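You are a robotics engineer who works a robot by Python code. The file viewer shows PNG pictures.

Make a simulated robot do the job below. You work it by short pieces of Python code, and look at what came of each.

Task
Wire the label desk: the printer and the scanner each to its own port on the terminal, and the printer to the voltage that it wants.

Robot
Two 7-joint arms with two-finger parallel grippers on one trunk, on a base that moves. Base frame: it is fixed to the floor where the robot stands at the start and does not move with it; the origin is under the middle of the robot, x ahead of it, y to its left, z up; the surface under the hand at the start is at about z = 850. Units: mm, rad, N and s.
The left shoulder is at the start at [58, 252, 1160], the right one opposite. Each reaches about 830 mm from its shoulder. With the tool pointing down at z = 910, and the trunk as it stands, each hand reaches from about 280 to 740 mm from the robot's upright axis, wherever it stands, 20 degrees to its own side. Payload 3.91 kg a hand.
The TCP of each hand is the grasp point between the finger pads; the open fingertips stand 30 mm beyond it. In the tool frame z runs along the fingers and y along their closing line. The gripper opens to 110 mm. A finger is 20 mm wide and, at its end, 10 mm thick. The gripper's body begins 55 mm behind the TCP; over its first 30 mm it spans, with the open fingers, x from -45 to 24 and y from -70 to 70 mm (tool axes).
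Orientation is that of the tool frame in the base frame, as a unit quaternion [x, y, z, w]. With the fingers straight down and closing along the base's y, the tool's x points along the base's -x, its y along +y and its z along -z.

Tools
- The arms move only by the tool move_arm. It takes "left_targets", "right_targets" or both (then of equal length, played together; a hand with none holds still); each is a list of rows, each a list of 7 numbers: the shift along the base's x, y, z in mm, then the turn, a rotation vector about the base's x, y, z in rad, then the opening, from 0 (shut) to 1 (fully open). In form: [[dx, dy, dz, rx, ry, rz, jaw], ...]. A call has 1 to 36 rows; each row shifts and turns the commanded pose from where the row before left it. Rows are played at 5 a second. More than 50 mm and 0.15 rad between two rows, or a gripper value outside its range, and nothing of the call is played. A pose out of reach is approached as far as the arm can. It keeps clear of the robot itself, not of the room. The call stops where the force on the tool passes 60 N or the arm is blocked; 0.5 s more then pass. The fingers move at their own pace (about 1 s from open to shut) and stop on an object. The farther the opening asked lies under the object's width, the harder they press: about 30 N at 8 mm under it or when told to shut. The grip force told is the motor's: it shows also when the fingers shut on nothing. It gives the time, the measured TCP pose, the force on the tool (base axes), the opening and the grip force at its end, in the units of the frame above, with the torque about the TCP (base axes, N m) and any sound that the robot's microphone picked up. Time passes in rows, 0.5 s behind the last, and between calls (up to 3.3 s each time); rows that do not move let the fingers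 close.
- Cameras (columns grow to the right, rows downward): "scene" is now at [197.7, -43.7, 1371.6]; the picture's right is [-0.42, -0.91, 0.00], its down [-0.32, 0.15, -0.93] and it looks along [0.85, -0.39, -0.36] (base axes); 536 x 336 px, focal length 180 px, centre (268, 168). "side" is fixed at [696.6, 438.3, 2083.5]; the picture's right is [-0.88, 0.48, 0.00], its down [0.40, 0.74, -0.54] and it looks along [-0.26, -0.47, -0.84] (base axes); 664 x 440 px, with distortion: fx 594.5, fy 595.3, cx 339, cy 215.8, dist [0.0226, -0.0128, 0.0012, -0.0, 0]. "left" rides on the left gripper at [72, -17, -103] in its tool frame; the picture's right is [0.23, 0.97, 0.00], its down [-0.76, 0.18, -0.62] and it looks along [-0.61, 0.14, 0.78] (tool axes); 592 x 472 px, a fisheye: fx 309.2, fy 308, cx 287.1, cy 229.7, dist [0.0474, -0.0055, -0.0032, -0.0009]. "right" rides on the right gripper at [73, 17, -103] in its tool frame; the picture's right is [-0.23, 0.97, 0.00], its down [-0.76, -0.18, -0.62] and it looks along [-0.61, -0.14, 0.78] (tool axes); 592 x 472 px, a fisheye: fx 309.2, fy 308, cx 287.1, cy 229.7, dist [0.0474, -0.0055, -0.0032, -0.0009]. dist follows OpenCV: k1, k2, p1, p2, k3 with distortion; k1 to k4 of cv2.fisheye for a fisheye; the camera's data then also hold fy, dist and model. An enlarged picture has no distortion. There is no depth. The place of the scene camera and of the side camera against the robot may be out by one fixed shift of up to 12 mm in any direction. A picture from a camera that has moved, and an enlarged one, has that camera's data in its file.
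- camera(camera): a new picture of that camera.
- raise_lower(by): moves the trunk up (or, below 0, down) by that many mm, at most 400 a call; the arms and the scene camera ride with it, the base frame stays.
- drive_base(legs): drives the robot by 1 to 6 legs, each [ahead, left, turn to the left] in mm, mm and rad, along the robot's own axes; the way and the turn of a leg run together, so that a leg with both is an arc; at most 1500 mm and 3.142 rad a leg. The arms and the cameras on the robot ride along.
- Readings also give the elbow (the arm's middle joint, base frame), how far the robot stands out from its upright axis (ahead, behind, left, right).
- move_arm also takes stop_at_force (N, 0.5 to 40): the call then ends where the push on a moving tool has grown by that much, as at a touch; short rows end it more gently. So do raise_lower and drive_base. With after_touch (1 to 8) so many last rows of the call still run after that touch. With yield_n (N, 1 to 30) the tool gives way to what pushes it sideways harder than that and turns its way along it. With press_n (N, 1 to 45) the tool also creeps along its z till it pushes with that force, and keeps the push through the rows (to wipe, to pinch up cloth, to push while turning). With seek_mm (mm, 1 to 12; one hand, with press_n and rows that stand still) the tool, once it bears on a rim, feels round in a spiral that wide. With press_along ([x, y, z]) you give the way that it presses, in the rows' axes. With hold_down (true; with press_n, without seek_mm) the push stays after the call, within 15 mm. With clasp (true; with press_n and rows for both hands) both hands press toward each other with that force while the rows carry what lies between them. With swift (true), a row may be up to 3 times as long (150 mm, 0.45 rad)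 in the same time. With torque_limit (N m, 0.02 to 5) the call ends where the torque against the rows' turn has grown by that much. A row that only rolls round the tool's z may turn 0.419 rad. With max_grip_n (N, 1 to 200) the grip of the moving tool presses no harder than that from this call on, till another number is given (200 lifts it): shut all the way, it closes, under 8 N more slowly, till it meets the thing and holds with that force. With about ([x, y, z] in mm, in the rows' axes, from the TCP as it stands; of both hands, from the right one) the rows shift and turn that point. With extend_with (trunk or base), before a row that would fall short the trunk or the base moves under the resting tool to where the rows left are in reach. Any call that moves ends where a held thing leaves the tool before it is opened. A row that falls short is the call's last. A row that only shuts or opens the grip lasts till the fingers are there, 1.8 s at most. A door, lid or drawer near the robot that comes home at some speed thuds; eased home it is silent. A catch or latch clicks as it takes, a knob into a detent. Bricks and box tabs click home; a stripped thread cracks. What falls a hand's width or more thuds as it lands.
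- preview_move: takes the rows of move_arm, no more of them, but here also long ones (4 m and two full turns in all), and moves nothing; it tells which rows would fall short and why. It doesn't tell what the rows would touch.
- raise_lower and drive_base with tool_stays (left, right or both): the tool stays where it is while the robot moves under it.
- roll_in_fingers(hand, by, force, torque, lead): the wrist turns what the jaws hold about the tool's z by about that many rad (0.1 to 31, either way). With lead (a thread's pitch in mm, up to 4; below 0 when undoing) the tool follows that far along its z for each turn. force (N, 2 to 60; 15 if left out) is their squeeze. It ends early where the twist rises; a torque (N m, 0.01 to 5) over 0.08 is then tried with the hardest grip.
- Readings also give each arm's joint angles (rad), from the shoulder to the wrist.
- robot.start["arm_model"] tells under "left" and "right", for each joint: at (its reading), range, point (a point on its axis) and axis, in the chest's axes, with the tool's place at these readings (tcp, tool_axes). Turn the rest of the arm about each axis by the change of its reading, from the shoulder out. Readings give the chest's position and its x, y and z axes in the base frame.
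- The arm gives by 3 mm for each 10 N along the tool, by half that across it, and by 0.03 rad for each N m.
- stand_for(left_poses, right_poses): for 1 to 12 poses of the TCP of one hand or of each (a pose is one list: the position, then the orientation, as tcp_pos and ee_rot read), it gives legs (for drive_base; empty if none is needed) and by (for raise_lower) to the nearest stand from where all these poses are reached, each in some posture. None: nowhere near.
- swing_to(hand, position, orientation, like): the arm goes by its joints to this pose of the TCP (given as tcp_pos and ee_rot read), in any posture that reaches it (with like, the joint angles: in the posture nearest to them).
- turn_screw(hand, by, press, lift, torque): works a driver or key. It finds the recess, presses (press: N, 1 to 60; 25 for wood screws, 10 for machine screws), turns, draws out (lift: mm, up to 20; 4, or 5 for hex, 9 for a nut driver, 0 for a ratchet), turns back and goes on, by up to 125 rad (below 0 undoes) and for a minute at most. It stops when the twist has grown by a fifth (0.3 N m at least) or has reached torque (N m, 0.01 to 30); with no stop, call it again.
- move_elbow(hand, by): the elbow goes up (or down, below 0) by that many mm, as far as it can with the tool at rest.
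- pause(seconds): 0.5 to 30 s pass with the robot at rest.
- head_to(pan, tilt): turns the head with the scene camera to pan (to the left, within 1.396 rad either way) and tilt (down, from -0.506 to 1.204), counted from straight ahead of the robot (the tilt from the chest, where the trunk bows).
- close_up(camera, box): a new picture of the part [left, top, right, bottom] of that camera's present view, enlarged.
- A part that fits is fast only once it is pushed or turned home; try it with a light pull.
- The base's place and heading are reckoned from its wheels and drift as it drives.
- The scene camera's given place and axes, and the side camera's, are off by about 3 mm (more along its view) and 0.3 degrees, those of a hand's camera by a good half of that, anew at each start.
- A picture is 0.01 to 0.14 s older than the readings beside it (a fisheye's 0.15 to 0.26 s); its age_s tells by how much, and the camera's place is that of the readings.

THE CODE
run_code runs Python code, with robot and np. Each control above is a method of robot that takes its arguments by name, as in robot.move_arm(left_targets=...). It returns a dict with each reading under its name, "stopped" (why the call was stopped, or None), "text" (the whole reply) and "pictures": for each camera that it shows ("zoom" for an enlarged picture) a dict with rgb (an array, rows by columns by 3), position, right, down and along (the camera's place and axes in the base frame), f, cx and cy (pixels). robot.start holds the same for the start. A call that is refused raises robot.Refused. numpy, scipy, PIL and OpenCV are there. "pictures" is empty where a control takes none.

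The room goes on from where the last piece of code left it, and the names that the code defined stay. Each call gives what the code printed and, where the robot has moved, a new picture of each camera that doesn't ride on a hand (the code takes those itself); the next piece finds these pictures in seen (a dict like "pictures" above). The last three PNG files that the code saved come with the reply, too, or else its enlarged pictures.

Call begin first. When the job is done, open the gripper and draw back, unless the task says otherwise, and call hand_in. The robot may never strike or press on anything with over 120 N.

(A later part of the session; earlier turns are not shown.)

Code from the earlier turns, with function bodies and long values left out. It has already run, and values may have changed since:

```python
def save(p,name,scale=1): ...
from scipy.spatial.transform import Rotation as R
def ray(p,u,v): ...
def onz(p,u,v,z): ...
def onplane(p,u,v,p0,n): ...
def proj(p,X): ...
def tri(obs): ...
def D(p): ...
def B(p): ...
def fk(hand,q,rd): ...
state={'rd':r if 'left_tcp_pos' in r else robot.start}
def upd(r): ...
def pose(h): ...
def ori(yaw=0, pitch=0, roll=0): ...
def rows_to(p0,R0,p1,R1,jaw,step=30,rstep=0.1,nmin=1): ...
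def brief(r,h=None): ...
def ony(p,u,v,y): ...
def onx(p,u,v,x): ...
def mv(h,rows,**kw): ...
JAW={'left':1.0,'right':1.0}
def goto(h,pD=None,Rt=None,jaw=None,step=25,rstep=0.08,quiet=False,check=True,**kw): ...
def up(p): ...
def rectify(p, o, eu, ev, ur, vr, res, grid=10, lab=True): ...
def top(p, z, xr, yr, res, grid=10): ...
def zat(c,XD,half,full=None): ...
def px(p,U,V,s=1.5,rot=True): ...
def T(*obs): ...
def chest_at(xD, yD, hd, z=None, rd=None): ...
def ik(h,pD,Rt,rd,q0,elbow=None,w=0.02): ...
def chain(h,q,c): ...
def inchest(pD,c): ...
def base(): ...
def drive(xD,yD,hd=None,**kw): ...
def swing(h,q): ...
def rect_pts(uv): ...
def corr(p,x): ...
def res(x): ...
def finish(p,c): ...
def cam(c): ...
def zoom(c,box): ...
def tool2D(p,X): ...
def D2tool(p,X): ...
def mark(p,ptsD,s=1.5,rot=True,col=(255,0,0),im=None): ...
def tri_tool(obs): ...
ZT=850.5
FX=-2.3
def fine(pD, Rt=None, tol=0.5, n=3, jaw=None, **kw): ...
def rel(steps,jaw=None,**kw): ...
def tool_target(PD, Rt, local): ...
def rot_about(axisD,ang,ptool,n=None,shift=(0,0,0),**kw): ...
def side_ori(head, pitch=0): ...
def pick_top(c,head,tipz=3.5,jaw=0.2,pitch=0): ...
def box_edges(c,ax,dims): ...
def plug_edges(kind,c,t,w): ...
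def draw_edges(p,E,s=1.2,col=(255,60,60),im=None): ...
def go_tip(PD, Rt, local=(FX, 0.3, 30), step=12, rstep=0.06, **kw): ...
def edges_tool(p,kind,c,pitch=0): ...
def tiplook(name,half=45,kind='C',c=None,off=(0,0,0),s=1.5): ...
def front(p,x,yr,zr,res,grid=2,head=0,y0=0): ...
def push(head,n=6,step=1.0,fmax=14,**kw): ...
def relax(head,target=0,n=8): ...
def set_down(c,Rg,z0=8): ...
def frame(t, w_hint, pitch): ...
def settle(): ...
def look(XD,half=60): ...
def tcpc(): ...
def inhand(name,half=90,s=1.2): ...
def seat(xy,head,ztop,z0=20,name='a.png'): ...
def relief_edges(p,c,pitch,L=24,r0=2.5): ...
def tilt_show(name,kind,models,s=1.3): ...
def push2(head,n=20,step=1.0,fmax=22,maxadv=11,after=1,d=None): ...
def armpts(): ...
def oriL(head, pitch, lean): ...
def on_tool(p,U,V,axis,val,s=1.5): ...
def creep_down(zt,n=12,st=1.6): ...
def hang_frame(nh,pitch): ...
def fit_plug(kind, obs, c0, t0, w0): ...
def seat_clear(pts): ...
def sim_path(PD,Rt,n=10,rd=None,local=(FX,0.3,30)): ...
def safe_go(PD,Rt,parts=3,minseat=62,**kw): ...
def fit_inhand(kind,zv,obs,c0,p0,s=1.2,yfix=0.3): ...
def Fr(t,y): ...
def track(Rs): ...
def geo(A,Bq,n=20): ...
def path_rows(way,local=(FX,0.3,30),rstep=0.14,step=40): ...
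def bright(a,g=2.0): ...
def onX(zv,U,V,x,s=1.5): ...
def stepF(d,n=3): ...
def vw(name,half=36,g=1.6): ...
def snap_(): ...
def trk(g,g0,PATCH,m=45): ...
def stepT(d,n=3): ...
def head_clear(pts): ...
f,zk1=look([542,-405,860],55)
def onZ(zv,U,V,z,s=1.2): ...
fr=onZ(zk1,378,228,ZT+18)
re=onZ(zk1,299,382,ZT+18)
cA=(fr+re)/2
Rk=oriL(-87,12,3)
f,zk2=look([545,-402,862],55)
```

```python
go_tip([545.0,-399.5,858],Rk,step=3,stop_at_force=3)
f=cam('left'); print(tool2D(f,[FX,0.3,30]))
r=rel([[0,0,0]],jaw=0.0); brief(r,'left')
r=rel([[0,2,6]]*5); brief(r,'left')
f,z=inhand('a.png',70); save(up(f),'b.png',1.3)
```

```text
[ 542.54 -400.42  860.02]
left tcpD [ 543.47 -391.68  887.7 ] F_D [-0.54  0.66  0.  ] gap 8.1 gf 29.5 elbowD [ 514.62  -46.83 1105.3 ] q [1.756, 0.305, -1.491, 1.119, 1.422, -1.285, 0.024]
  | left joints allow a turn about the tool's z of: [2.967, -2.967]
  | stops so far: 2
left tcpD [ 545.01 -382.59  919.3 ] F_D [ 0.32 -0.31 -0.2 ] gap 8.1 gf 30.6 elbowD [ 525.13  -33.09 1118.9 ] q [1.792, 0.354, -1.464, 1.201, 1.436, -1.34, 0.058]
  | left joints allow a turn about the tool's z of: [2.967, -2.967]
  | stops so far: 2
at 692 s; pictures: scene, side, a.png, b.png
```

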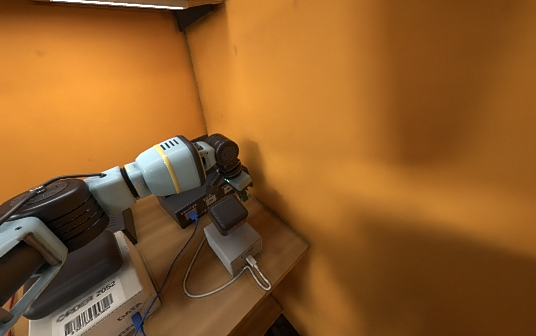

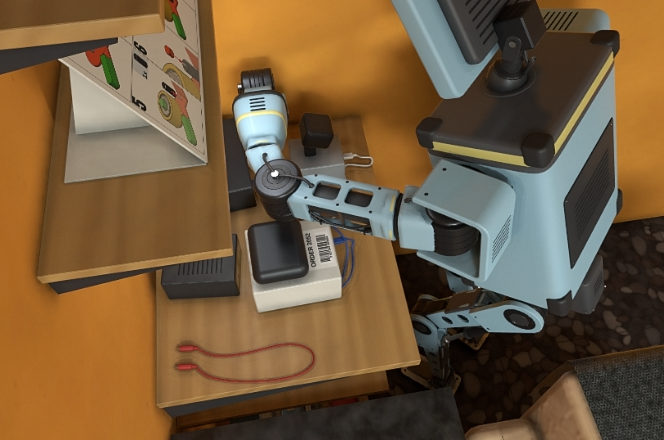

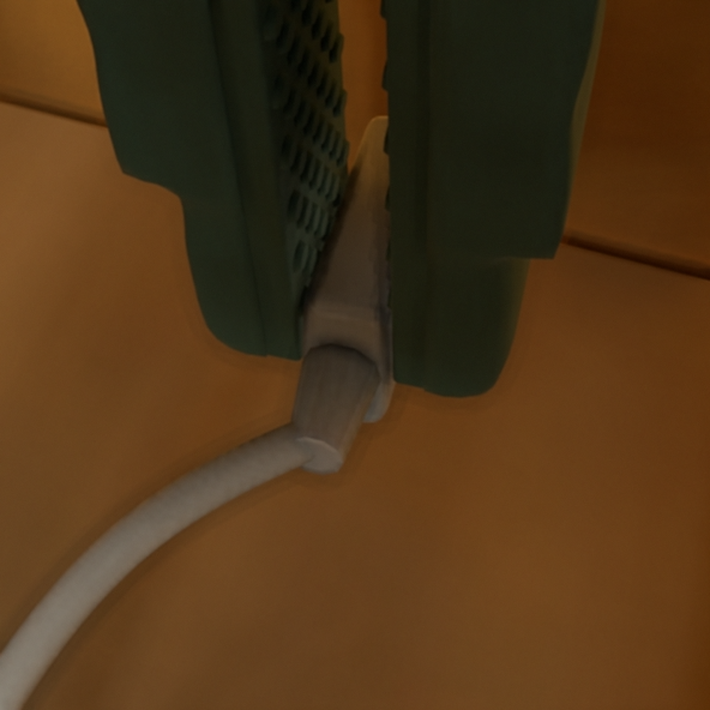

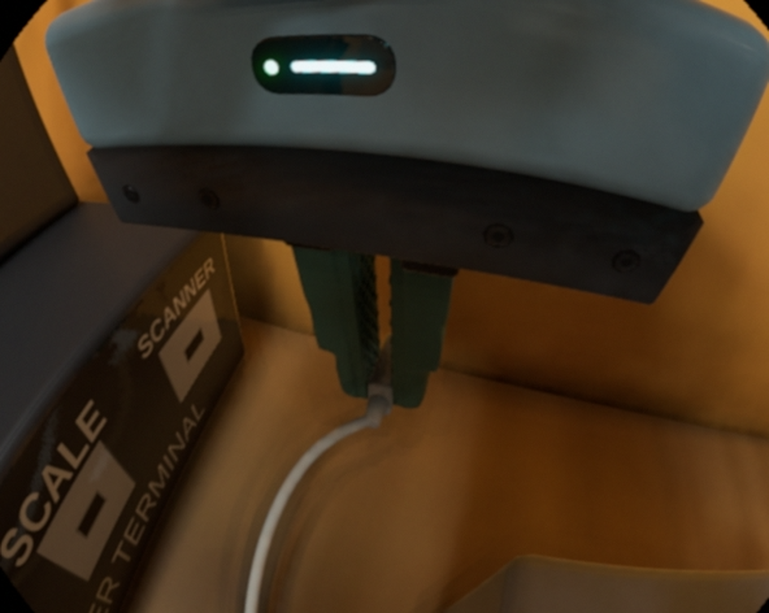

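```python
safe_go([547,-375,950],Rk,1,step=10)
safe_go([547,-300,985],ori(-90,5),1,step=15)
safe_go([535,-200,985],ori(-90,0),1,step=15)
r=safe_go([450,-160,985],ori(-100,0),2,step=15); brief(r,'left')
s=cam('side'); zs=zat('side',[430,-200,855],100,s); save(zs,'a.png',1.3); f=cam('left'); save(up(f),'b.png',1.3)
```

```text
part 1 elbow [ 536.  -19. 1140.] seat 422 head 131 []
 part 1 elbow [ 554.   28. 1168.] seat 423 head 166 []
 part 1 elbow [ 565.  107. 1170.] seat 413 head 168 []
 part 1 elbow [ 565.  120. 1166.] seat 410 head 162 []
 part 2 elbow [ 564.  126. 1169.] seat 410 head 170 []
left tcpD [ 450.49 -156.83 1014.3 ] F_D [ 0.29 -0.22 -0.5 ] gap 8.1 gf 30.5 elbowD [ 565.58  126.31 1171.8 ] q [1.944, 0.862, -1.428, 2.176, 1.628, -1.686, 0.311]
  | left joints allow a turn about the tool's z of: [3.316, -2.618]
  | stops so far: 2
at 700 s; pictures: scene, side, a.png, b.png
```

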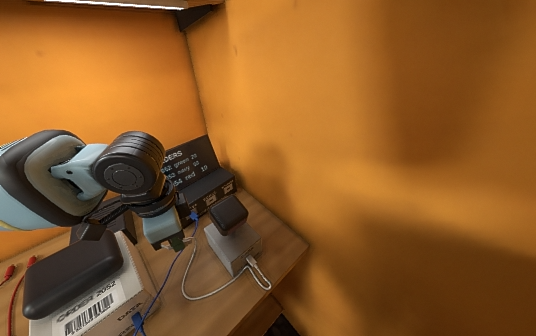

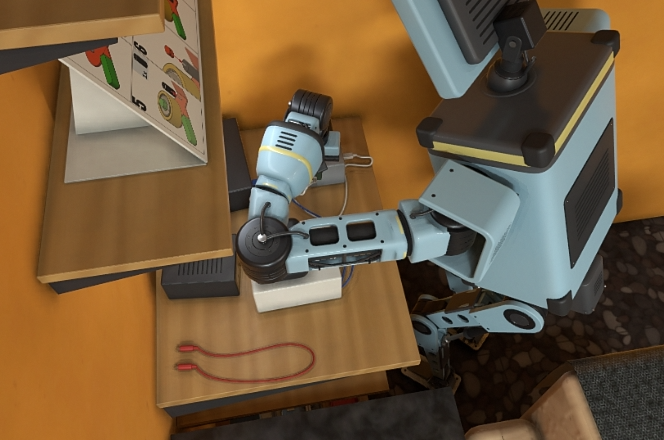

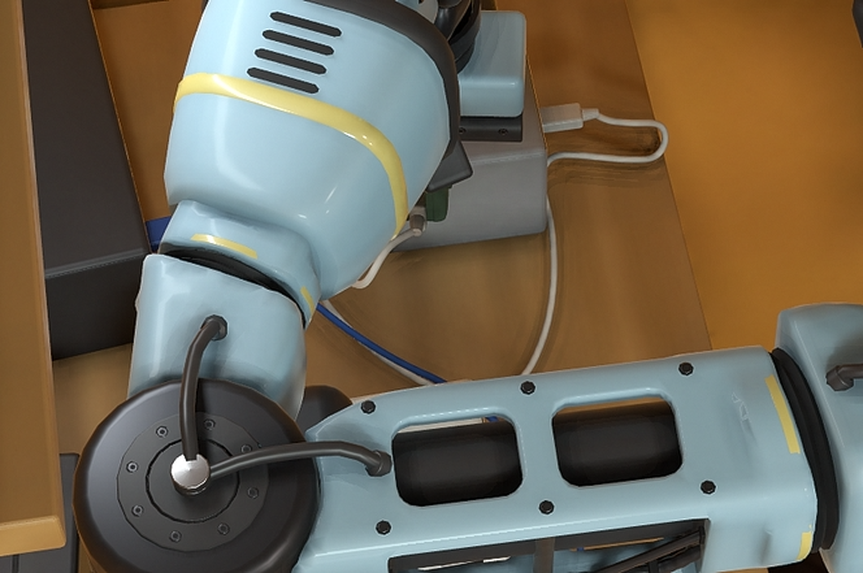

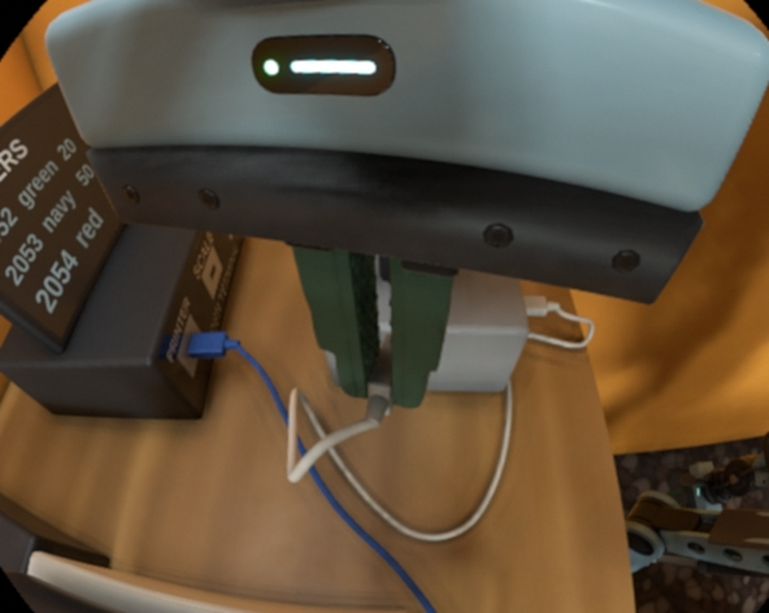

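```python
r=drive(-130,-50,-26,tool_stays='left'); print(armpts().round())
r=safe_go([350,-150,940],ori(-120,0),2,step=15)
r=drive(-230,-50,-16,tool_stays='left'); print(armpts().round())
r=safe_go([270,-165,885],ori(-130,0),2,step=12); brief(r,'left')
s=cam('side'); zs=zat('side',[380,-180,855],100,s); save(zs,'a.png',1.3); f=cam('left'); save(up(f),'b.png',1.3)
```

```text
base [-131.8  -50.8  -25.6] stands [630.0, 280.0, 454.0, 336.0]
left tcpD [ 451.12 -157.15 1014.5 ] F_D [0.38 0.45 0.  ] gap 8.1 gf 30.0 elbowD [ 362.12  137.4  1170.2 ] q [1.958, 0.487, -1.447, 1.417, 1.538, -1.684, -0.365]
right tcpD [-215.1  -269.19  361.3 ] F_D [ 0.82 -0.25  0.4 ] gap 21.5 gf 0.0 elbowD [-286.88 -265.76  857.  ] q [0.0, 0.054, -0.173, 0.623, -2.215, 0.045, -1.517]
  | stops so far: 2
[[  -2.   90. 1172.]
 [  29.  153. 1172.]
 [ 129.  157. 1171.]
 [ 362.  135. 1171.]
 [ 411.   45. 1181.]
 [ 450. -159. 1205.]
 [ 450. -159. 1150.]]
 part 1 elbow [ 362.  150. 1156.] seat 339 head 153 []
 part 2 elbow [ 360.  160. 1146.] seat 335 head 144 []
base [-228.4  -51.1  -16.1] stands [645.0, 280.0, 371.0, 338.0]
left tcpD [ 352.33 -148.9   970.8 ] F_D [ 0.51  0.07 -0.4 ] gap 8.1 gf 30.0 elbowD [ 224.06  131.25 1147.2 ] q [1.89, 0.234, -1.47, 1.199, 1.468, -1.614, -0.846]
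right tcpD [-275.82 -281.1   363.  ] F_D [-0.12 -0.25  0.3 ] gap 21.5 gf 0.0 elbowD [-345.76 -290.46  856.4 ] q [0.009, 0.063, -0.213, 0.604, -2.187, 0.03, -1.504]
  | stops so far: 2
[[-125.  111. 1174.]
 [-106.  178. 1174.]
 [  -6.  173. 1166.]
 [ 224.  133. 1150.]
 [ 285.   49. 1151.]
 [ 352. -148. 1161.]
 [ 352. -148. 1106.]]
 part 1 elbow [ 223.  141. 1131.] seat 320 head 137 []
 part 2 elbow [ 221.  142. 1113.] seat 307 head 145 []
left tcpD [ 273.25 -162.45  915.8 ] F_D [ 0.6  0.1 -0.2] gap 8.1 gf 29.8 elbowD [ 217.72  141.13 1111.8 ] q [1.784, 0.258, -1.517, 1.473, 1.391, -1.559, -0.775]
  | left joints allow a turn about the tool's z of: [2.094, -4.014]
  | stops so far: 2
at 712 s; pictures: scene, side, a.png, b.png
```

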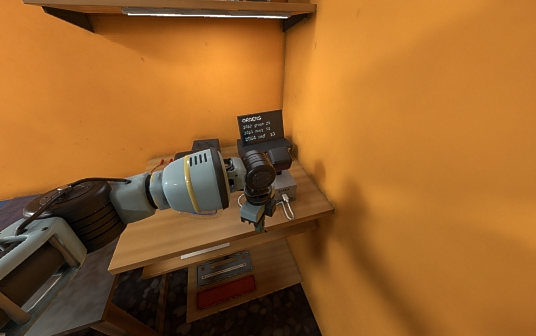

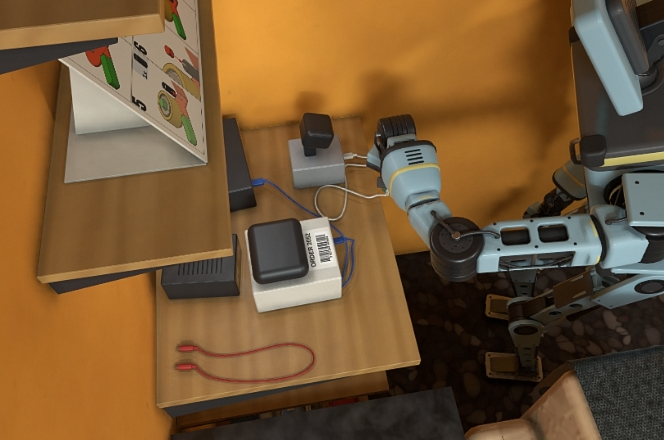

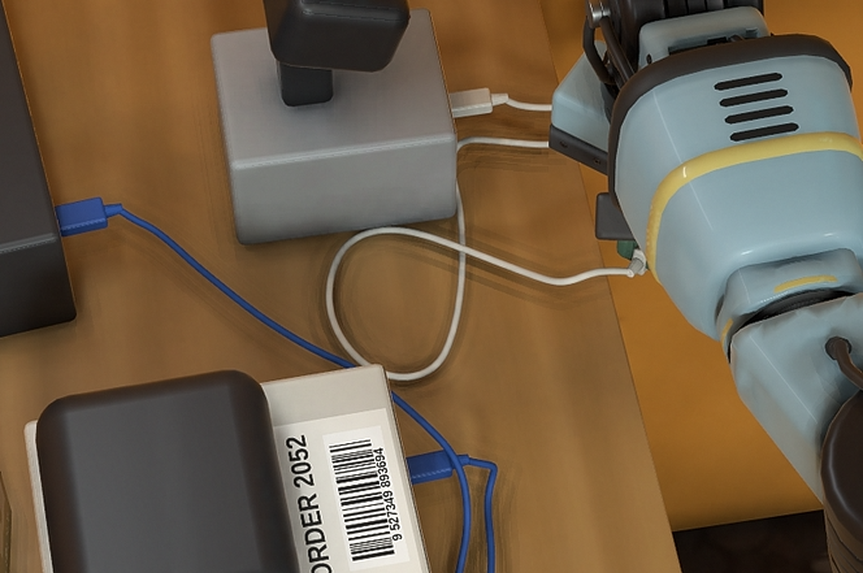

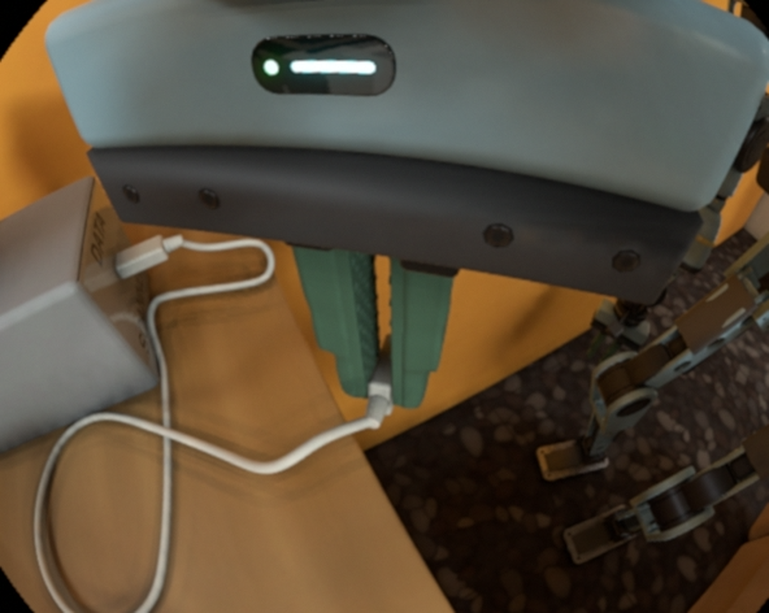

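```python
print('edge',onZ(f,300,333,ZT,1.3),onZ(f,440,590,ZT,1.3))
r=safe_go([245,-180,862],ori(-135,-15),1,step=8)
r=safe_go([240,-190,815],ori(-135,-45),2,step=8); brief(r,'left')
s=cam('side'); zs=zat('side',[330,-180,855],80,s); save(zs,'a.png',1.3); f=cam('left'); save(up(f),'b.png',1.3)
```

```text
edge [ 291.58 -226.79  850.5 ] [288.68 -85.38 850.5 ]
 part 1 elbow [ 211.   87. 1119.] seat 331 head 183 []
 part 1 elbow [ 190.   36. 1111.] seat 337 head 215 []
 part 2 elbow [ 154.  -15. 1090.] seat 341 head 240 []
left tcpD [ 225.9  -204.45  837.2 ] F_D [-0.7  0.5 -1. ] gap 8.1 gf 29.9 elbowD [ 152.99  -14.95 1088.7 ] q [1.742, -0.264, -1.965, 1.148, 1.065, -1.843, -0.572]
  | left joints allow a turn about the tool's z of: [1.396, -3.665]
  | stops so far: 2
at 716 s; pictures: scene, side, a.png, b.png
```

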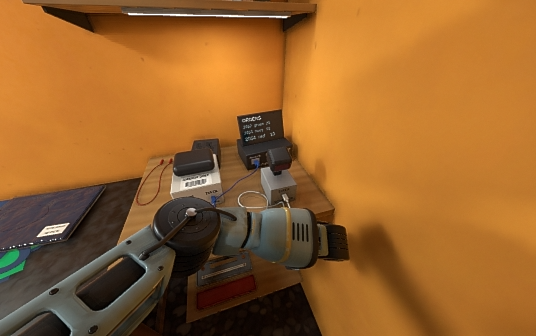

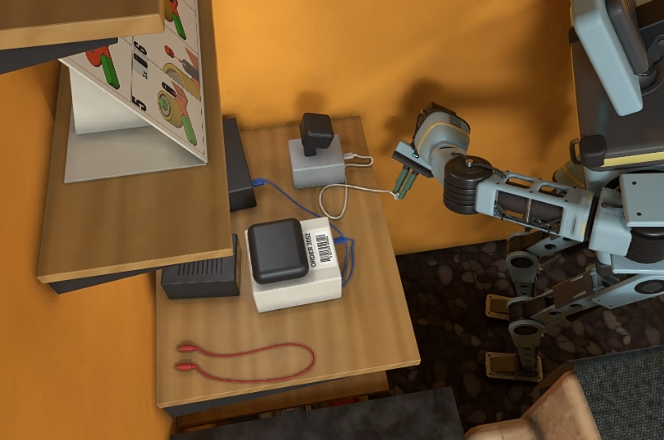

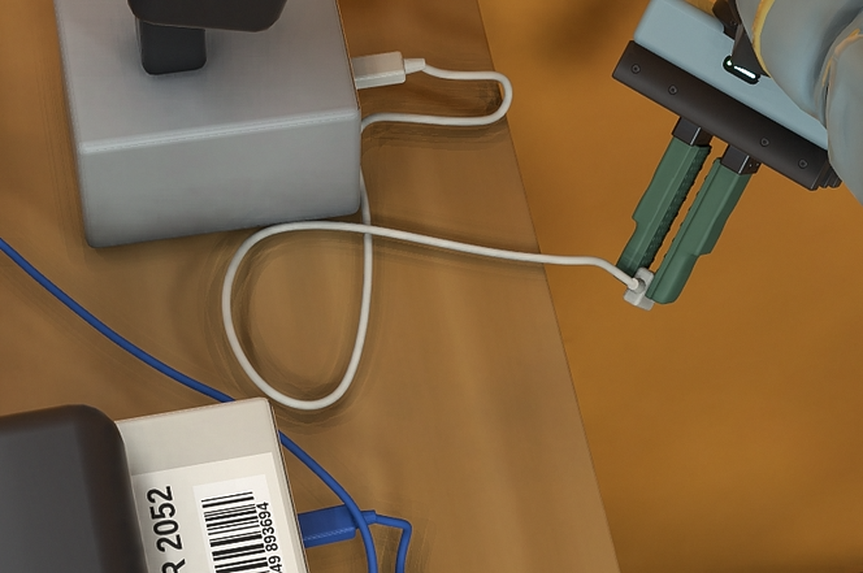

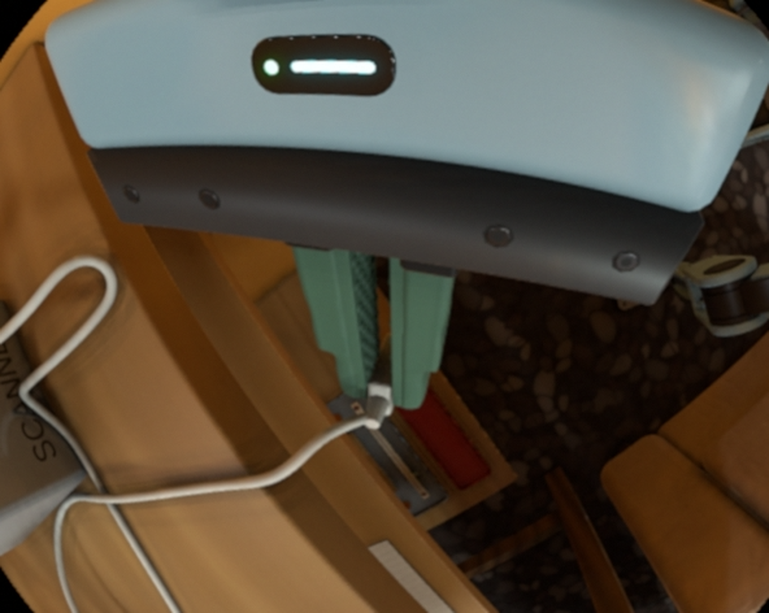

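```python
rel([[1.5,1,-2]]*5)
r=rel([[0,0,0]]*2,jaw=0.11); r=rel([[0,0,0]]*2,jaw=0.18); r=rel([[0,0,0]]*2,jaw=0.35)
zt=D(pose('left')[1].apply([0,0,1]))
r=rel([list(-zt*6)]*6); brief(r,'left'); robot.pause(seconds=2); settle()
s=cam('side'); zs=zat('side',[300,-180,830],60,s); save(zs,'a.png',1.3); f=cam('left'); save(up(f),'b.png',1.3)
```

```text
left tcpD [ 216.77 -216.67  852.6 ] F_D [ 0.32 -0.31 -0.3 ] gap 39.0 gf 0.0 elbowD [ 150.04  -29.49 1100.5 ] q [1.763, -0.3, -1.953, 1.136, 1.096, -1.866, -0.569]
  | left joints allow a turn about the tool's z of: [0.349, -3.665]
  | stops so far: 2
at 724 s; pictures: scene, side, a.png, b.png
```

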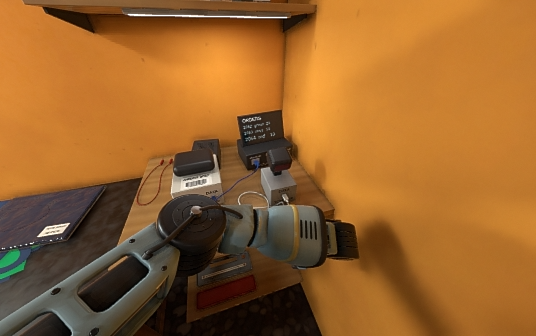

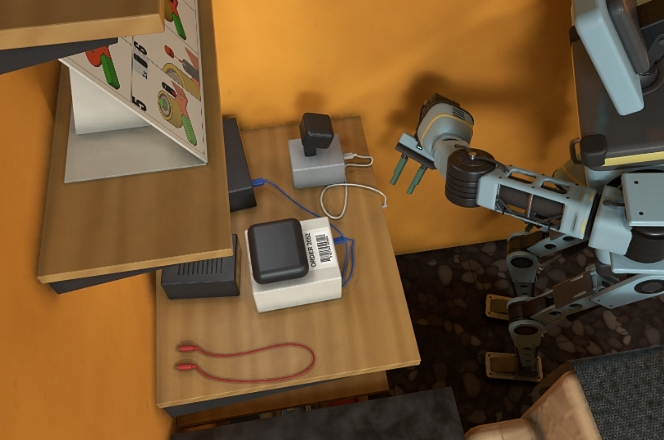

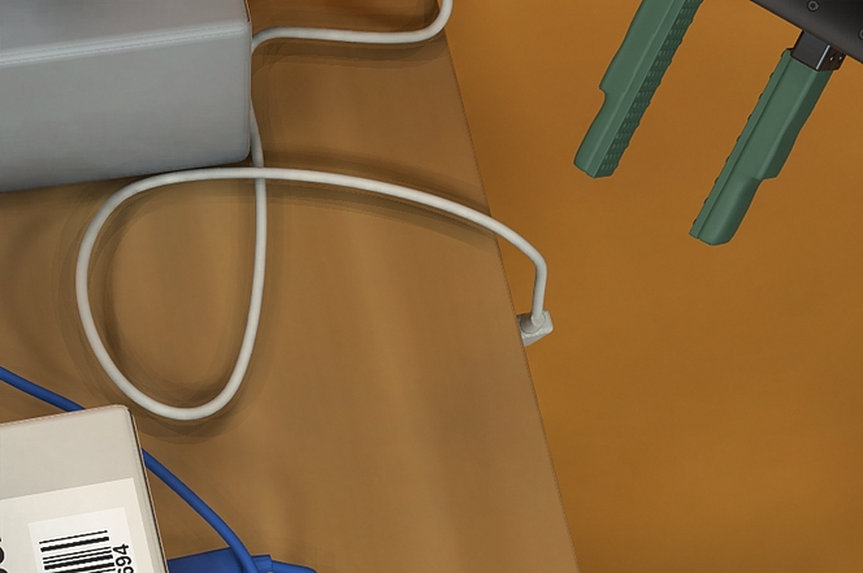

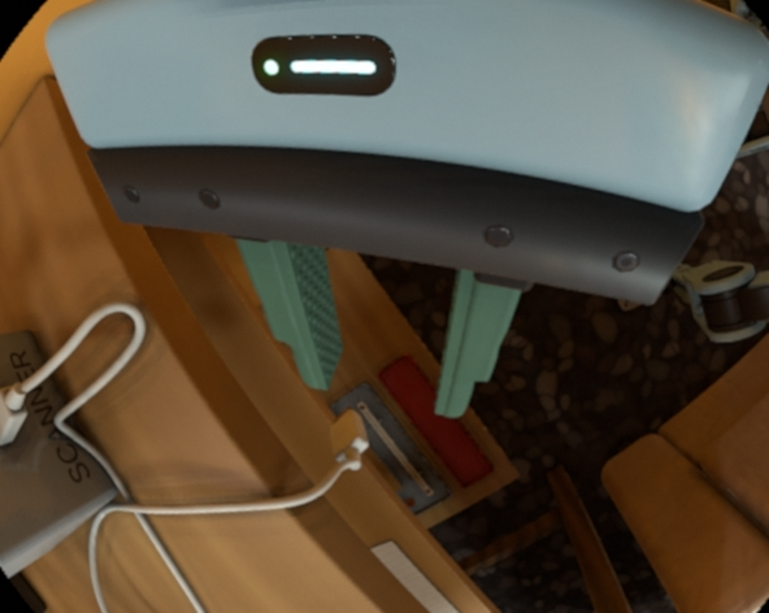

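```python
o1,d1=ray(*px(f,349,435,1.3)); o2,d2=ray(zs,533/1.3,328/1.3)
X,e=T(px(f,350,455,1.3),(zs,538/1.3,325/1.3)); print(X,e)
zw1=zat('left',X+[0,0,-12],45,f); save(bright(up(zw1),1.3),'a.png',1.2)
r=safe_go([215,-170,850],ori(-150,-50),2,step=10); brief(r,'left')
f2,zw2=look(X+[0,0,-12],45); save(bright(up(zw2),1.3),'b.png',1.2); save(up(f2),'c.png',1.3)
```

```text
[ 266.43 -174.91  811.88] [5.5, 5.5]
 part 1 elbow [ 162.  -10. 1111.] seat 348 head 259 []
 part 2 elbow [ 175.    6. 1124.] seat 349 head 273 []
left tcpD [ 195.19 -180.51  870.8 ] F_D [-0.22  0.03 -0.2 ] gap 39.0 gf 0.0 elbowD [ 176.23    8.86 1122.5 ] q [1.85, -0.18, -2.019, 1.55, 1.009, -1.904, -0.531]
  | left joints allow a turn about the tool's z of: [1.745, -3.491]
  | stops so far: 2
at 727 s; pictures: scene, side, a.png, b.png, c.png
```

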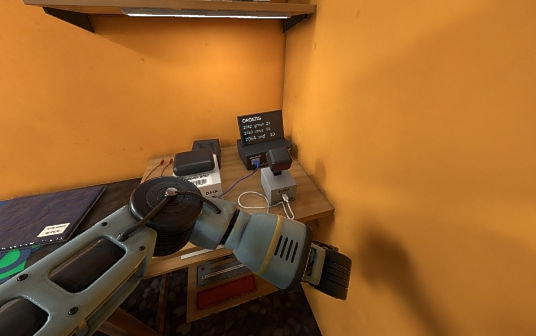

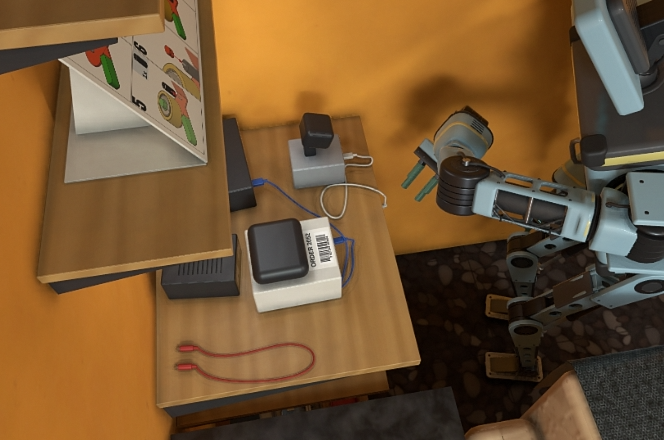

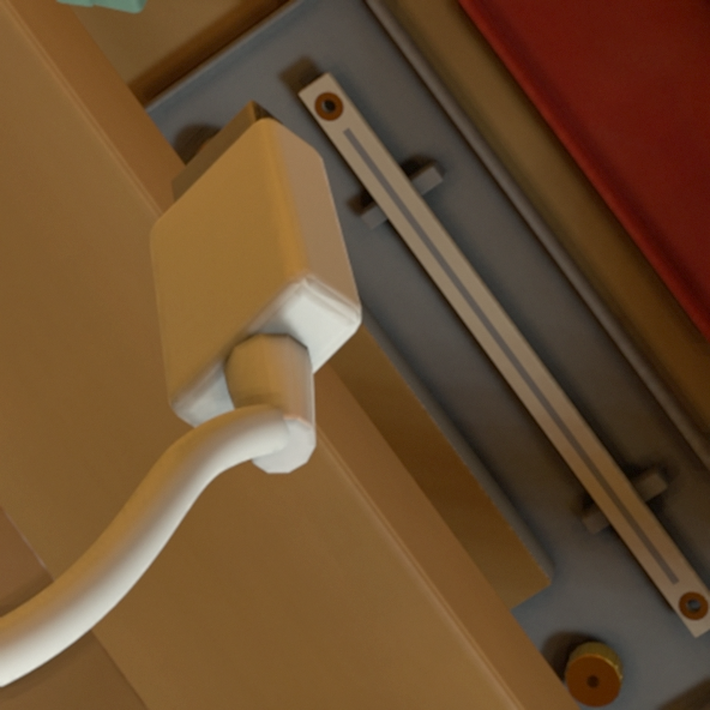

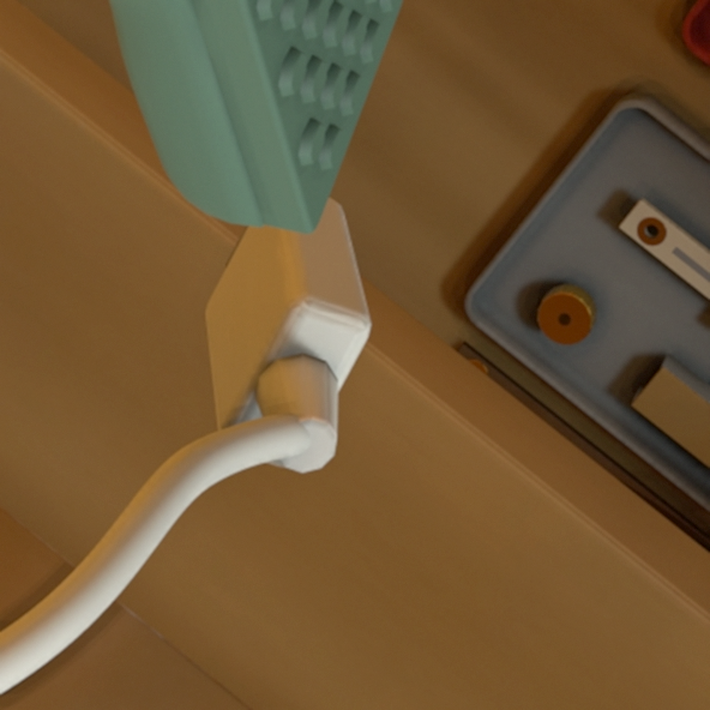

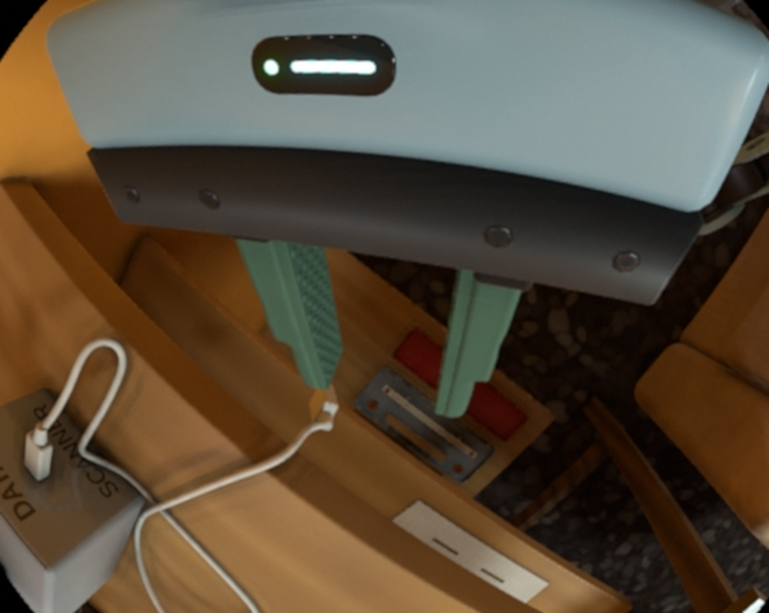

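```python
obs=[(zw1,303,283,(-1,-1,1)),(zw1,357,315,(-1,-1,-1)),(zw1,175,403,(-1,1,1)),(zw1,268,123,(1,-1,1)),(zw1,318,157,(1,-1,-1)),(zw1,155,231,(1,1,1)),(zw1,283,446,'relief'),
     (zw2,304,302,(-1,-1,1)),(zw2,367,320,(-1,-1,-1)),(zw2,209,308,(1,1,1)),(zw2,339,204,(1,-1,-1)),(zw2,303,446,'relief')]
cP,tP,wP,nP=fit_plug('A',obs,[275,-175,795],[0,0,-1],[1,0,0])
draw_edges(zw1,plug_edges('A',cP,tP,wP)).save('a.png'); draw_edges(zw2,plug_edges('A',cP,tP,wP)).save('b.png')
def hand_pts(tip,Rt,gap=35):
    tcp=tool_target(tip,Rt,[FX,0.3,30]); P=[]
    for x in (-12,8):
        for y in (-(gap/2+10),gap/2+10): P.append((x,y,30)); P.append((x,y*1.15,-40))
    for x in (-17,17):
        for y in (-58,58): P.append((x,y,-55))
    for x in (-45,24):
        for y in (-62,62): P+= [(x,y,-65),(x,y,-100)]
    for y in (-42,8): P+=[(110,y,-110),(70,y,-95),(100,y,-140)]
    return np.array([tcp+D(Rt.apply(p)) for p in P])
for sg in (1,-1):
  for pt in (0,15,30,45):
    Rt=frame(tP,sg*wP,pt); zt=D(Rt.apply([0,0,1])); P=hand_pts(cP-2*tP+3.5*nP*np.sign(zt@nP),Rt)
    print(sg,pt,'z',zt.round(2),'x',D(Rt.apply([1,0,0])).round(2)); print('   ',P[P[:,0]>280].round().tolist())
```

```text
rms 0.58 c [ 277.06 -182.23  789.45] t [ 0.17 -0.38 -0.91] w [0.98 0.18 0.11] n [ 0.13 -0.9   0.41]
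1 0 z [-0.13  0.9  -0.41] x [-0.17  0.38  0.91]
    [[305.0, -177.0, 784.0], [317.0, -240.0, 813.0], [301.0, -169.0, 802.0], [314.0, -232.0, 831.0], [346.0, -250.0, 817.0], [340.0, -237.0, 848.0], [356.0, -269.0, 796.0], [360.0, -301.0, 810.0], [344.0, -243.0, 859.0], [349.0, -274.0, 873.0], [282.0, -260.0, 950.0], [287.0, -262.0, 907.0], [288.0, -291.0, 953.0]]
1 15 z [-0.08  0.77 -0.63] x [-0.2   0.61  0.77]
    [[305.0, -179.0, 785.0], [314.0, -233.0, 830.0], [301.0, -167.0, 801.0], [310.0, -220.0, 845.0], [342.0, -242.0, 838.0], [336.0, -222.0, 864.0], [352.0, -266.0, 823.0], [355.0, -293.0, 845.0], [339.0, -225.0, 876.0], [342.0, -252.0, 898.0]]
1 30 z [-0.02  0.59 -0.81] x [-0.21  0.79  0.58]
    [[305.0, -181.0, 787.0], [311.0, -222.0, 844.0], [301.0, -165.0, 799.0], [306.0, -206.0, 856.0], [338.0, -229.0, 856.0], [331.0, -203.0, 876.0], [348.0, -257.0, 848.0], [349.0, -277.0, 876.0], [333.0, -202.0, 888.0], [334.0, -223.0, 916.0]]
1 45 z [ 0.03  0.37 -0.93] x [-0.21  0.91  0.35]
    [[305.0, -182.0, 789.0], [307.0, -207.0, 855.0], [301.0, -164.0, 796.0], [303.0, -189.0, 862.0], [333.0, -212.0, 870.0], [326.0, -181.0, 882.0], [343.0, -241.0, 870.0], [342.0, -254.0, 902.0], [328.0, -178.0, 894.0], [327.0, -191.0, 926.0]]
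-1 0 z [ 0.13 -0.9   0.41] x [-0.17  0.38  0.91]
    [[306.0, -183.0, 787.0], [301.0, -119.0, 759.0], [303.0, -176.0, 805.0], [298.0, -111.0, 777.0], [326.0, -103.0, 751.0], [320.0, -90.0, 782.0], [333.0, -104.0, 722.0], [329.0, -72.0, 708.0], [322.0, -77.0, 784.0], [317.0, -45.0, 770.0], [282.0, -7.0, 842.0], [290.0, -36.0, 812.0]]
-1 15 z [ 0.17 -0.97  0.16] x [-0.13  0.14  0.98]
    [[306.0, -181.0, 786.0], [298.0, -112.0, 775.0], [303.0, -178.0, 806.0], [295.0, -109.0, 795.0], [322.0, -93.0, 771.0], [317.0, -89.0, 804.0], [328.0, -87.0, 742.0], [322.0, -52.0, 737.0], [319.0, -77.0, 810.0], [313.0, -43.0, 805.0], [280.0, -25.0, 885.0], [288.0, -45.0, 848.0]]
-1 30 z [ 0.19 -0.98 -0.1 ] x [-0.08 -0.12  0.99]
    [[305.0, -178.0, 786.0], [296.0, -109.0, 794.0], [303.0, -181.0, 806.0], [294.0, -112.0, 813.0], [319.0, -89.0, 793.0], [316.0, -93.0, 827.0], [323.0, -75.0, 767.0], [316.0, -41.0, 770.0], [317.0, -84.0, 835.0], [310.0, -49.0, 838.0], [282.0, -54.0, 922.0], [288.0, -64.0, 881.0]]
-1 45 z [ 0.21 -0.91 -0.35] x [-0.03 -0.37  0.93]
    [[305.0, -176.0, 787.0], [294.0, -111.0, 812.0], [304.0, -183.0, 805.0], [293.0, -119.0, 830.0], [317.0, -91.0, 815.0], [316.0, -104.0, 847.0], [319.0, -71.0, 793.0], [312.0, -39.0, 806.0], [317.0, -96.0, 857.0], [310.0, -64.0, 870.0], [286.0, -91.0, 951.0], [290.0, -90.0, 909.0]]
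at 727 s; pictures: a.png, b.png
```

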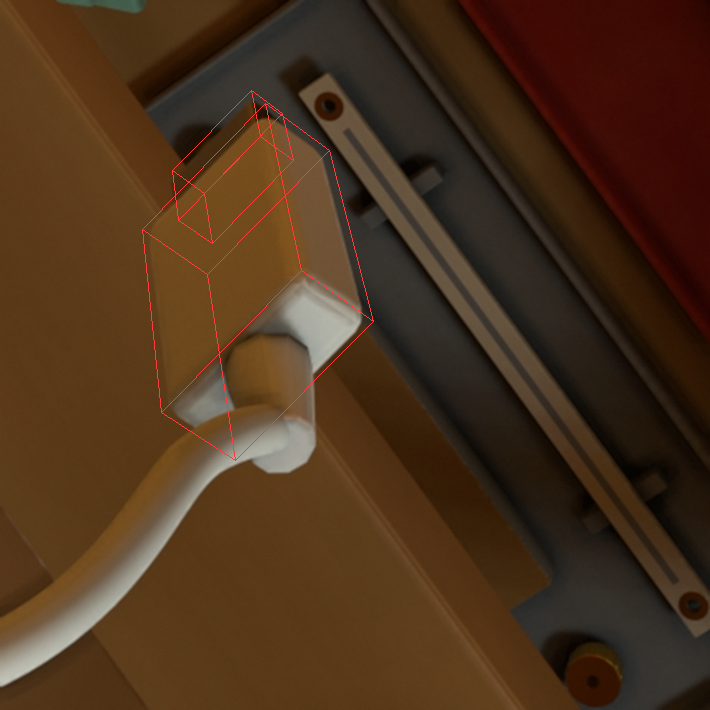

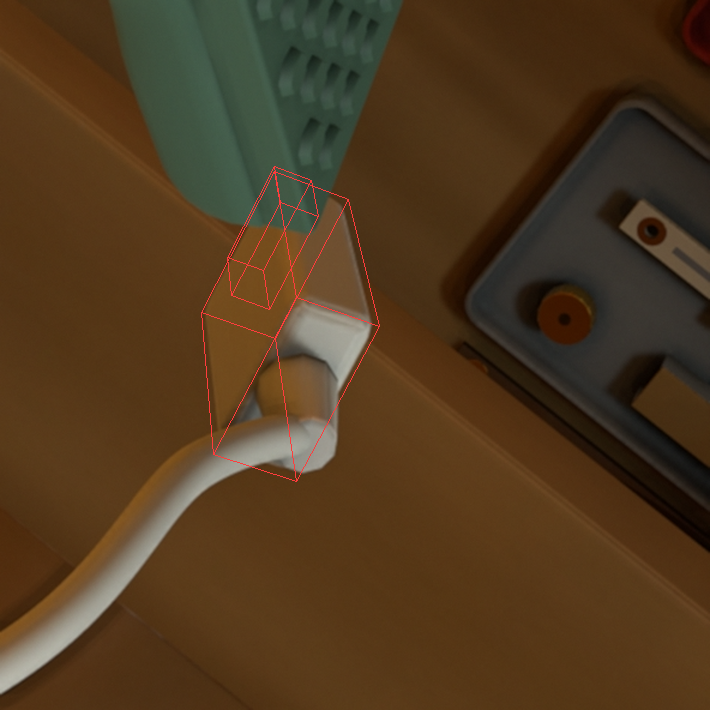

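```python
print('label corners',T(px(f,369,546,1.3),px(f2,393,519,1.3)),T(px(f,390,540,1.3),px(f2,417,501,1.3)))
for z_ in (720,730,740,750):
    print(z_,'tray front',onZ(f2,420,495,z_,1.3).round(),onZ(f2,590,590,z_,1.3).round(),onZ(f,420,531,z_,1.3).round(),onZ(zw2,640,540,z_).round(),onZ(zw1,520,620,z_).round())
print('slab top edge',onZ(f2,200,450,ZT,1.3).round(),onZ(f2,380,570,ZT,1.3).round())
save(up(f2)[250:,180:520],'a.png',2.6)
```

```text
label corners (array([368.12, -74.43, 710.58]), [5.08, 5.08]) (array([368.25, -53.64, 670.75]), [0.86, 0.86])
720 tray front [330. -74. 720.] [315. 127. 720.] [313. -76. 720.] [ 310. -127.  720.] [ 308. -113.  720.]
730 tray front [324. -78. 730.] [310. 116. 730.] [308. -81. 730.] [ 304. -129.  730.] [ 304. -117.  730.]
740 tray front [317. -82. 740.] [304. 105. 740.] [303. -87. 740.] [ 299. -131.  740.] [ 299. -121.  740.]
750 tray front [311. -86. 750.] [298.  93. 750.] [298. -92. 750.] [ 293. -133.  750.] [ 294. -125.  750.]
slab top edge [ 308. -214.  850.] [ 298. -108.  850.]
at 727 s; pictures: a.png
```

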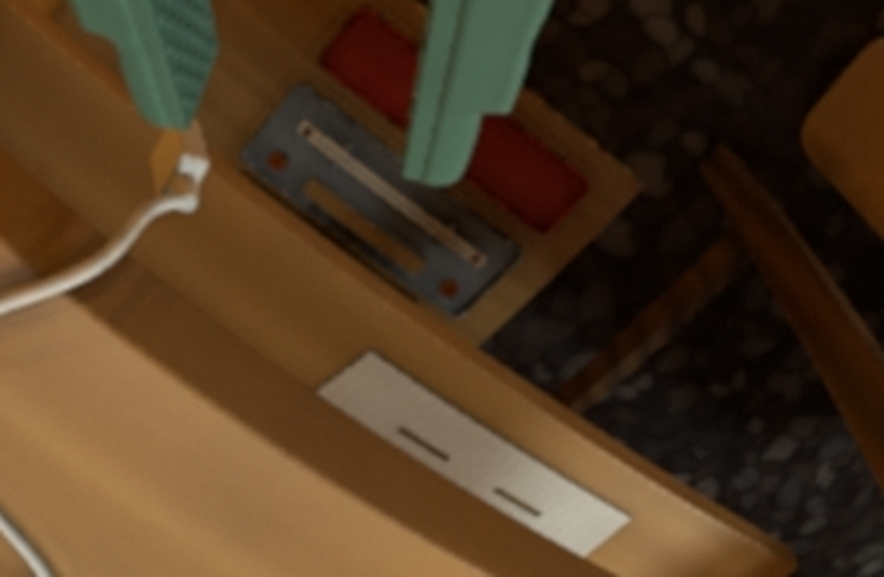

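```python
def gripR(t,w,pitch,yaw):
    w2=R.from_rotvec(-np.array(t)*np.radians(yaw)).apply(w); return frame(t,-w2,pitch)
Rg=gripR(tP,wP,12,12); zT=D(Rg.apply([0,0,1])); tipT=cP-2*tP+3.5*nP
P=hand_pts(tipT,Rg,40); print(zT,P[P[:,0]>275].round().tolist())
JAW['left']=0.36
r=safe_go([205,-140,860],ori(165,-50),2,rstep=0.08); print(r['left_joint angles'])
pre0=tipT-90*zT+[-35,0,40]
r=safe_go(pre0,Rg,4,rstep=0.08); print(r['left_joint angles'],armpts().round())
f,z0_=look(cP,55); draw_edges(z0_,plug_edges('A',cP,tP,wP)).save('a.png'); save(up(f),'b.png',1.3)
```

```text
[ 0.36 -0.91  0.22] [[306.0, -175.0, 784.0], [286.0, -110.0, 768.0], [304.0, -171.0, 803.0], [284.0, -106.0, 788.0], [303.0, -89.0, 761.0], [299.0, -82.0, 794.0], [306.0, -84.0, 731.0], [293.0, -52.0, 723.0], [299.0, -70.0, 798.0], [286.0, -38.0, 791.0]]
 part 1 elbow [ 197.   41. 1156.] seat 352 head 300 []
 part 2 elbow [ 212.   82. 1190.] seat 357 head 333 []
[2.075, 0.058, -2.257, 2.154, 0.578, -1.56, -0.733]
 part 1 elbow [ 221.  118. 1148.] seat 326 head 363 []
 part 2 elbow [ 219.  172. 1104.] seat 246 head 409 []
 part 3 elbow [ 206.  225. 1065.] seat 178 head 446 []
 part 4 elbow [ 190.  241. 1032.] seat 142 head 464 []
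[1.566, 0.499, -2.517, 1.641, -1.536, -1.403, -0.464] [[-125.  110. 1173.]
 [-106.  177. 1173.]
 [ -15.  201. 1139.]
 [ 190.  241. 1032.]
 [ 190.  199.  938.]
 [ 135.   97.  765.]
 [ 154.   47.  778.]]
at 736 s; pictures: scene, side, a.png, b.png
```

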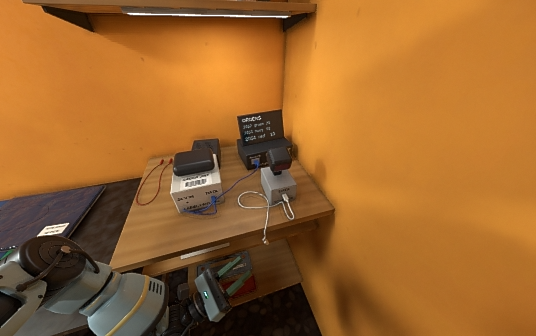

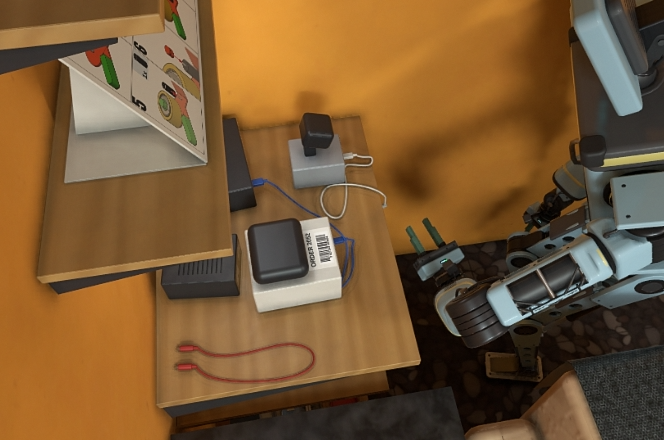

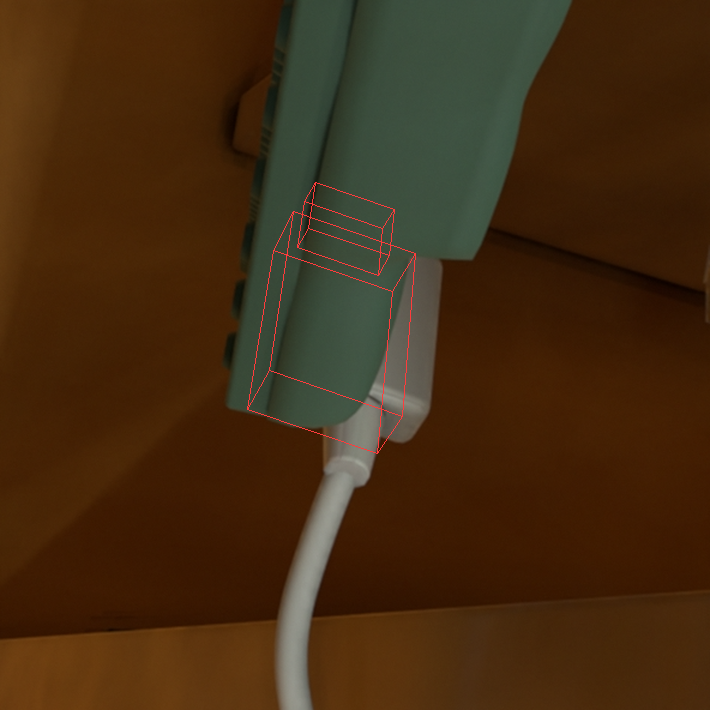

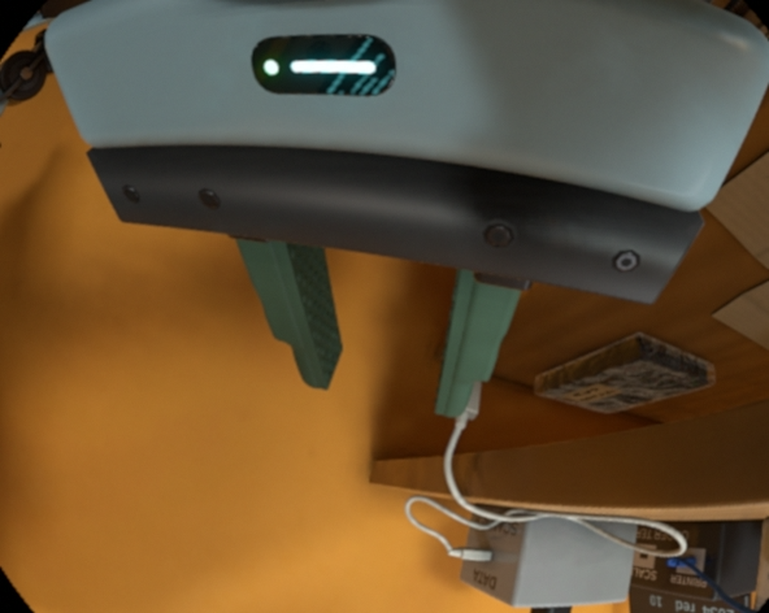

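```python
def desk_clear(pts):
    lo=np.array([283,-445,825]);hi=np.array([830,256,851]); best=1e9
    for a,b in [(pts[3],pts[4]),(pts[4],pts[5])]:
        for s_ in np.linspace(0,1,20):
            p=a+(b-a)*s_; best=min(best,np.linalg.norm(p-np.clip(p,lo,hi)))
    return round(best)
q0=np.array(state['rd']['left_joint angles'])
for el in ([200,170,1010],[150,220,970],[100,240,930],[50,240,900]):
    q,e,pts=ik('left',tool_target(tipT,Rg,[FX,0.3,30]),Rg,state['rd'],q0,elbow=np.array(el,float)); print(np.round(q,2),round(e,1),pts[3:6].round().tolist(),'seat',seat_clear(pts),'desk',desk_clear(pts))
print(desk_clear(armpts()))
```

```text
[ 1.53  0.28 -2.45  1.28 -1.42 -1.31 -0.27] 0.0 [[188.0, 169.0, 1014.0], [211.0, 123.0, 925.0], [199.0, 16.0, 746.0]] seat 205 desk 77
[ 1.3   0.44 -1.97  1.28 -1.8  -1.02 -0.26] 0.0 [[155.0, 224.0, 969.0], [185.0, 166.0, 890.0], [199.0, 16.0, 746.0]] seat 135 desk 91
[ 1.03  0.48 -1.5   1.28 -2.23 -0.78 -0.12] 0.0 [[106.0, 249.0, 925.0], [148.0, 186.0, 856.0], [199.0, 16.0, 746.0]] seat 85 desk 109
[ 0.8   0.42 -1.09  1.28 -2.74 -0.64  0.17] 0.0 [[55.0, 248.0, 889.0], [108.0, 185.0, 828.0], [199.0, 16.0, 746.0]] seat 64 desk 115
115
at 736 s; pictures: none, as the robot has not moved
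```

```python
r=upd(robot.move_elbow(hand='left',by=-35)); pts=armpts(); print(pts[3:6].round().tolist(),seat_clear(pts),desk_clear(pts))
pre1=tipT-75*zT+[-3,0,-5]
safe_go(pre1,Rg,2,step=8); pts=armpts(); print(desk_clear(pts)); f,z1=look(cP,55); draw_edges(z1,plug_edges('A',cP,tP,wP)).save('a.png')
safe_go(tipT-35*zT+[2,0,0],Rg,2,step=8,stop_at_force=4); pts=armpts(); print(desk_clear(pts)); f,z2=look(cP,55); draw_edges(z2,plug_edges('A',cP,tP,wP)).save('b.png'); save(up(f),'c.png',1.3)
```

```text
[[154.0, 295.0, 1001.0], [163.0, 239.0, 915.0], [132.0, 97.0, 765.0]] 92 130
 part 1 elbow [154. 277. 990.] seat 98 head 470 []
 part 2 elbow [152. 258. 978.] seat 104 head 466 []
110
 part 1 elbow [155. 247. 978.] seat 117 head 446 []
 part 2 elbow [160. 238. 982.] seat 130 head 424 []
97
at 743 s; pictures: scene, side, a.png, b.png, c.png
```

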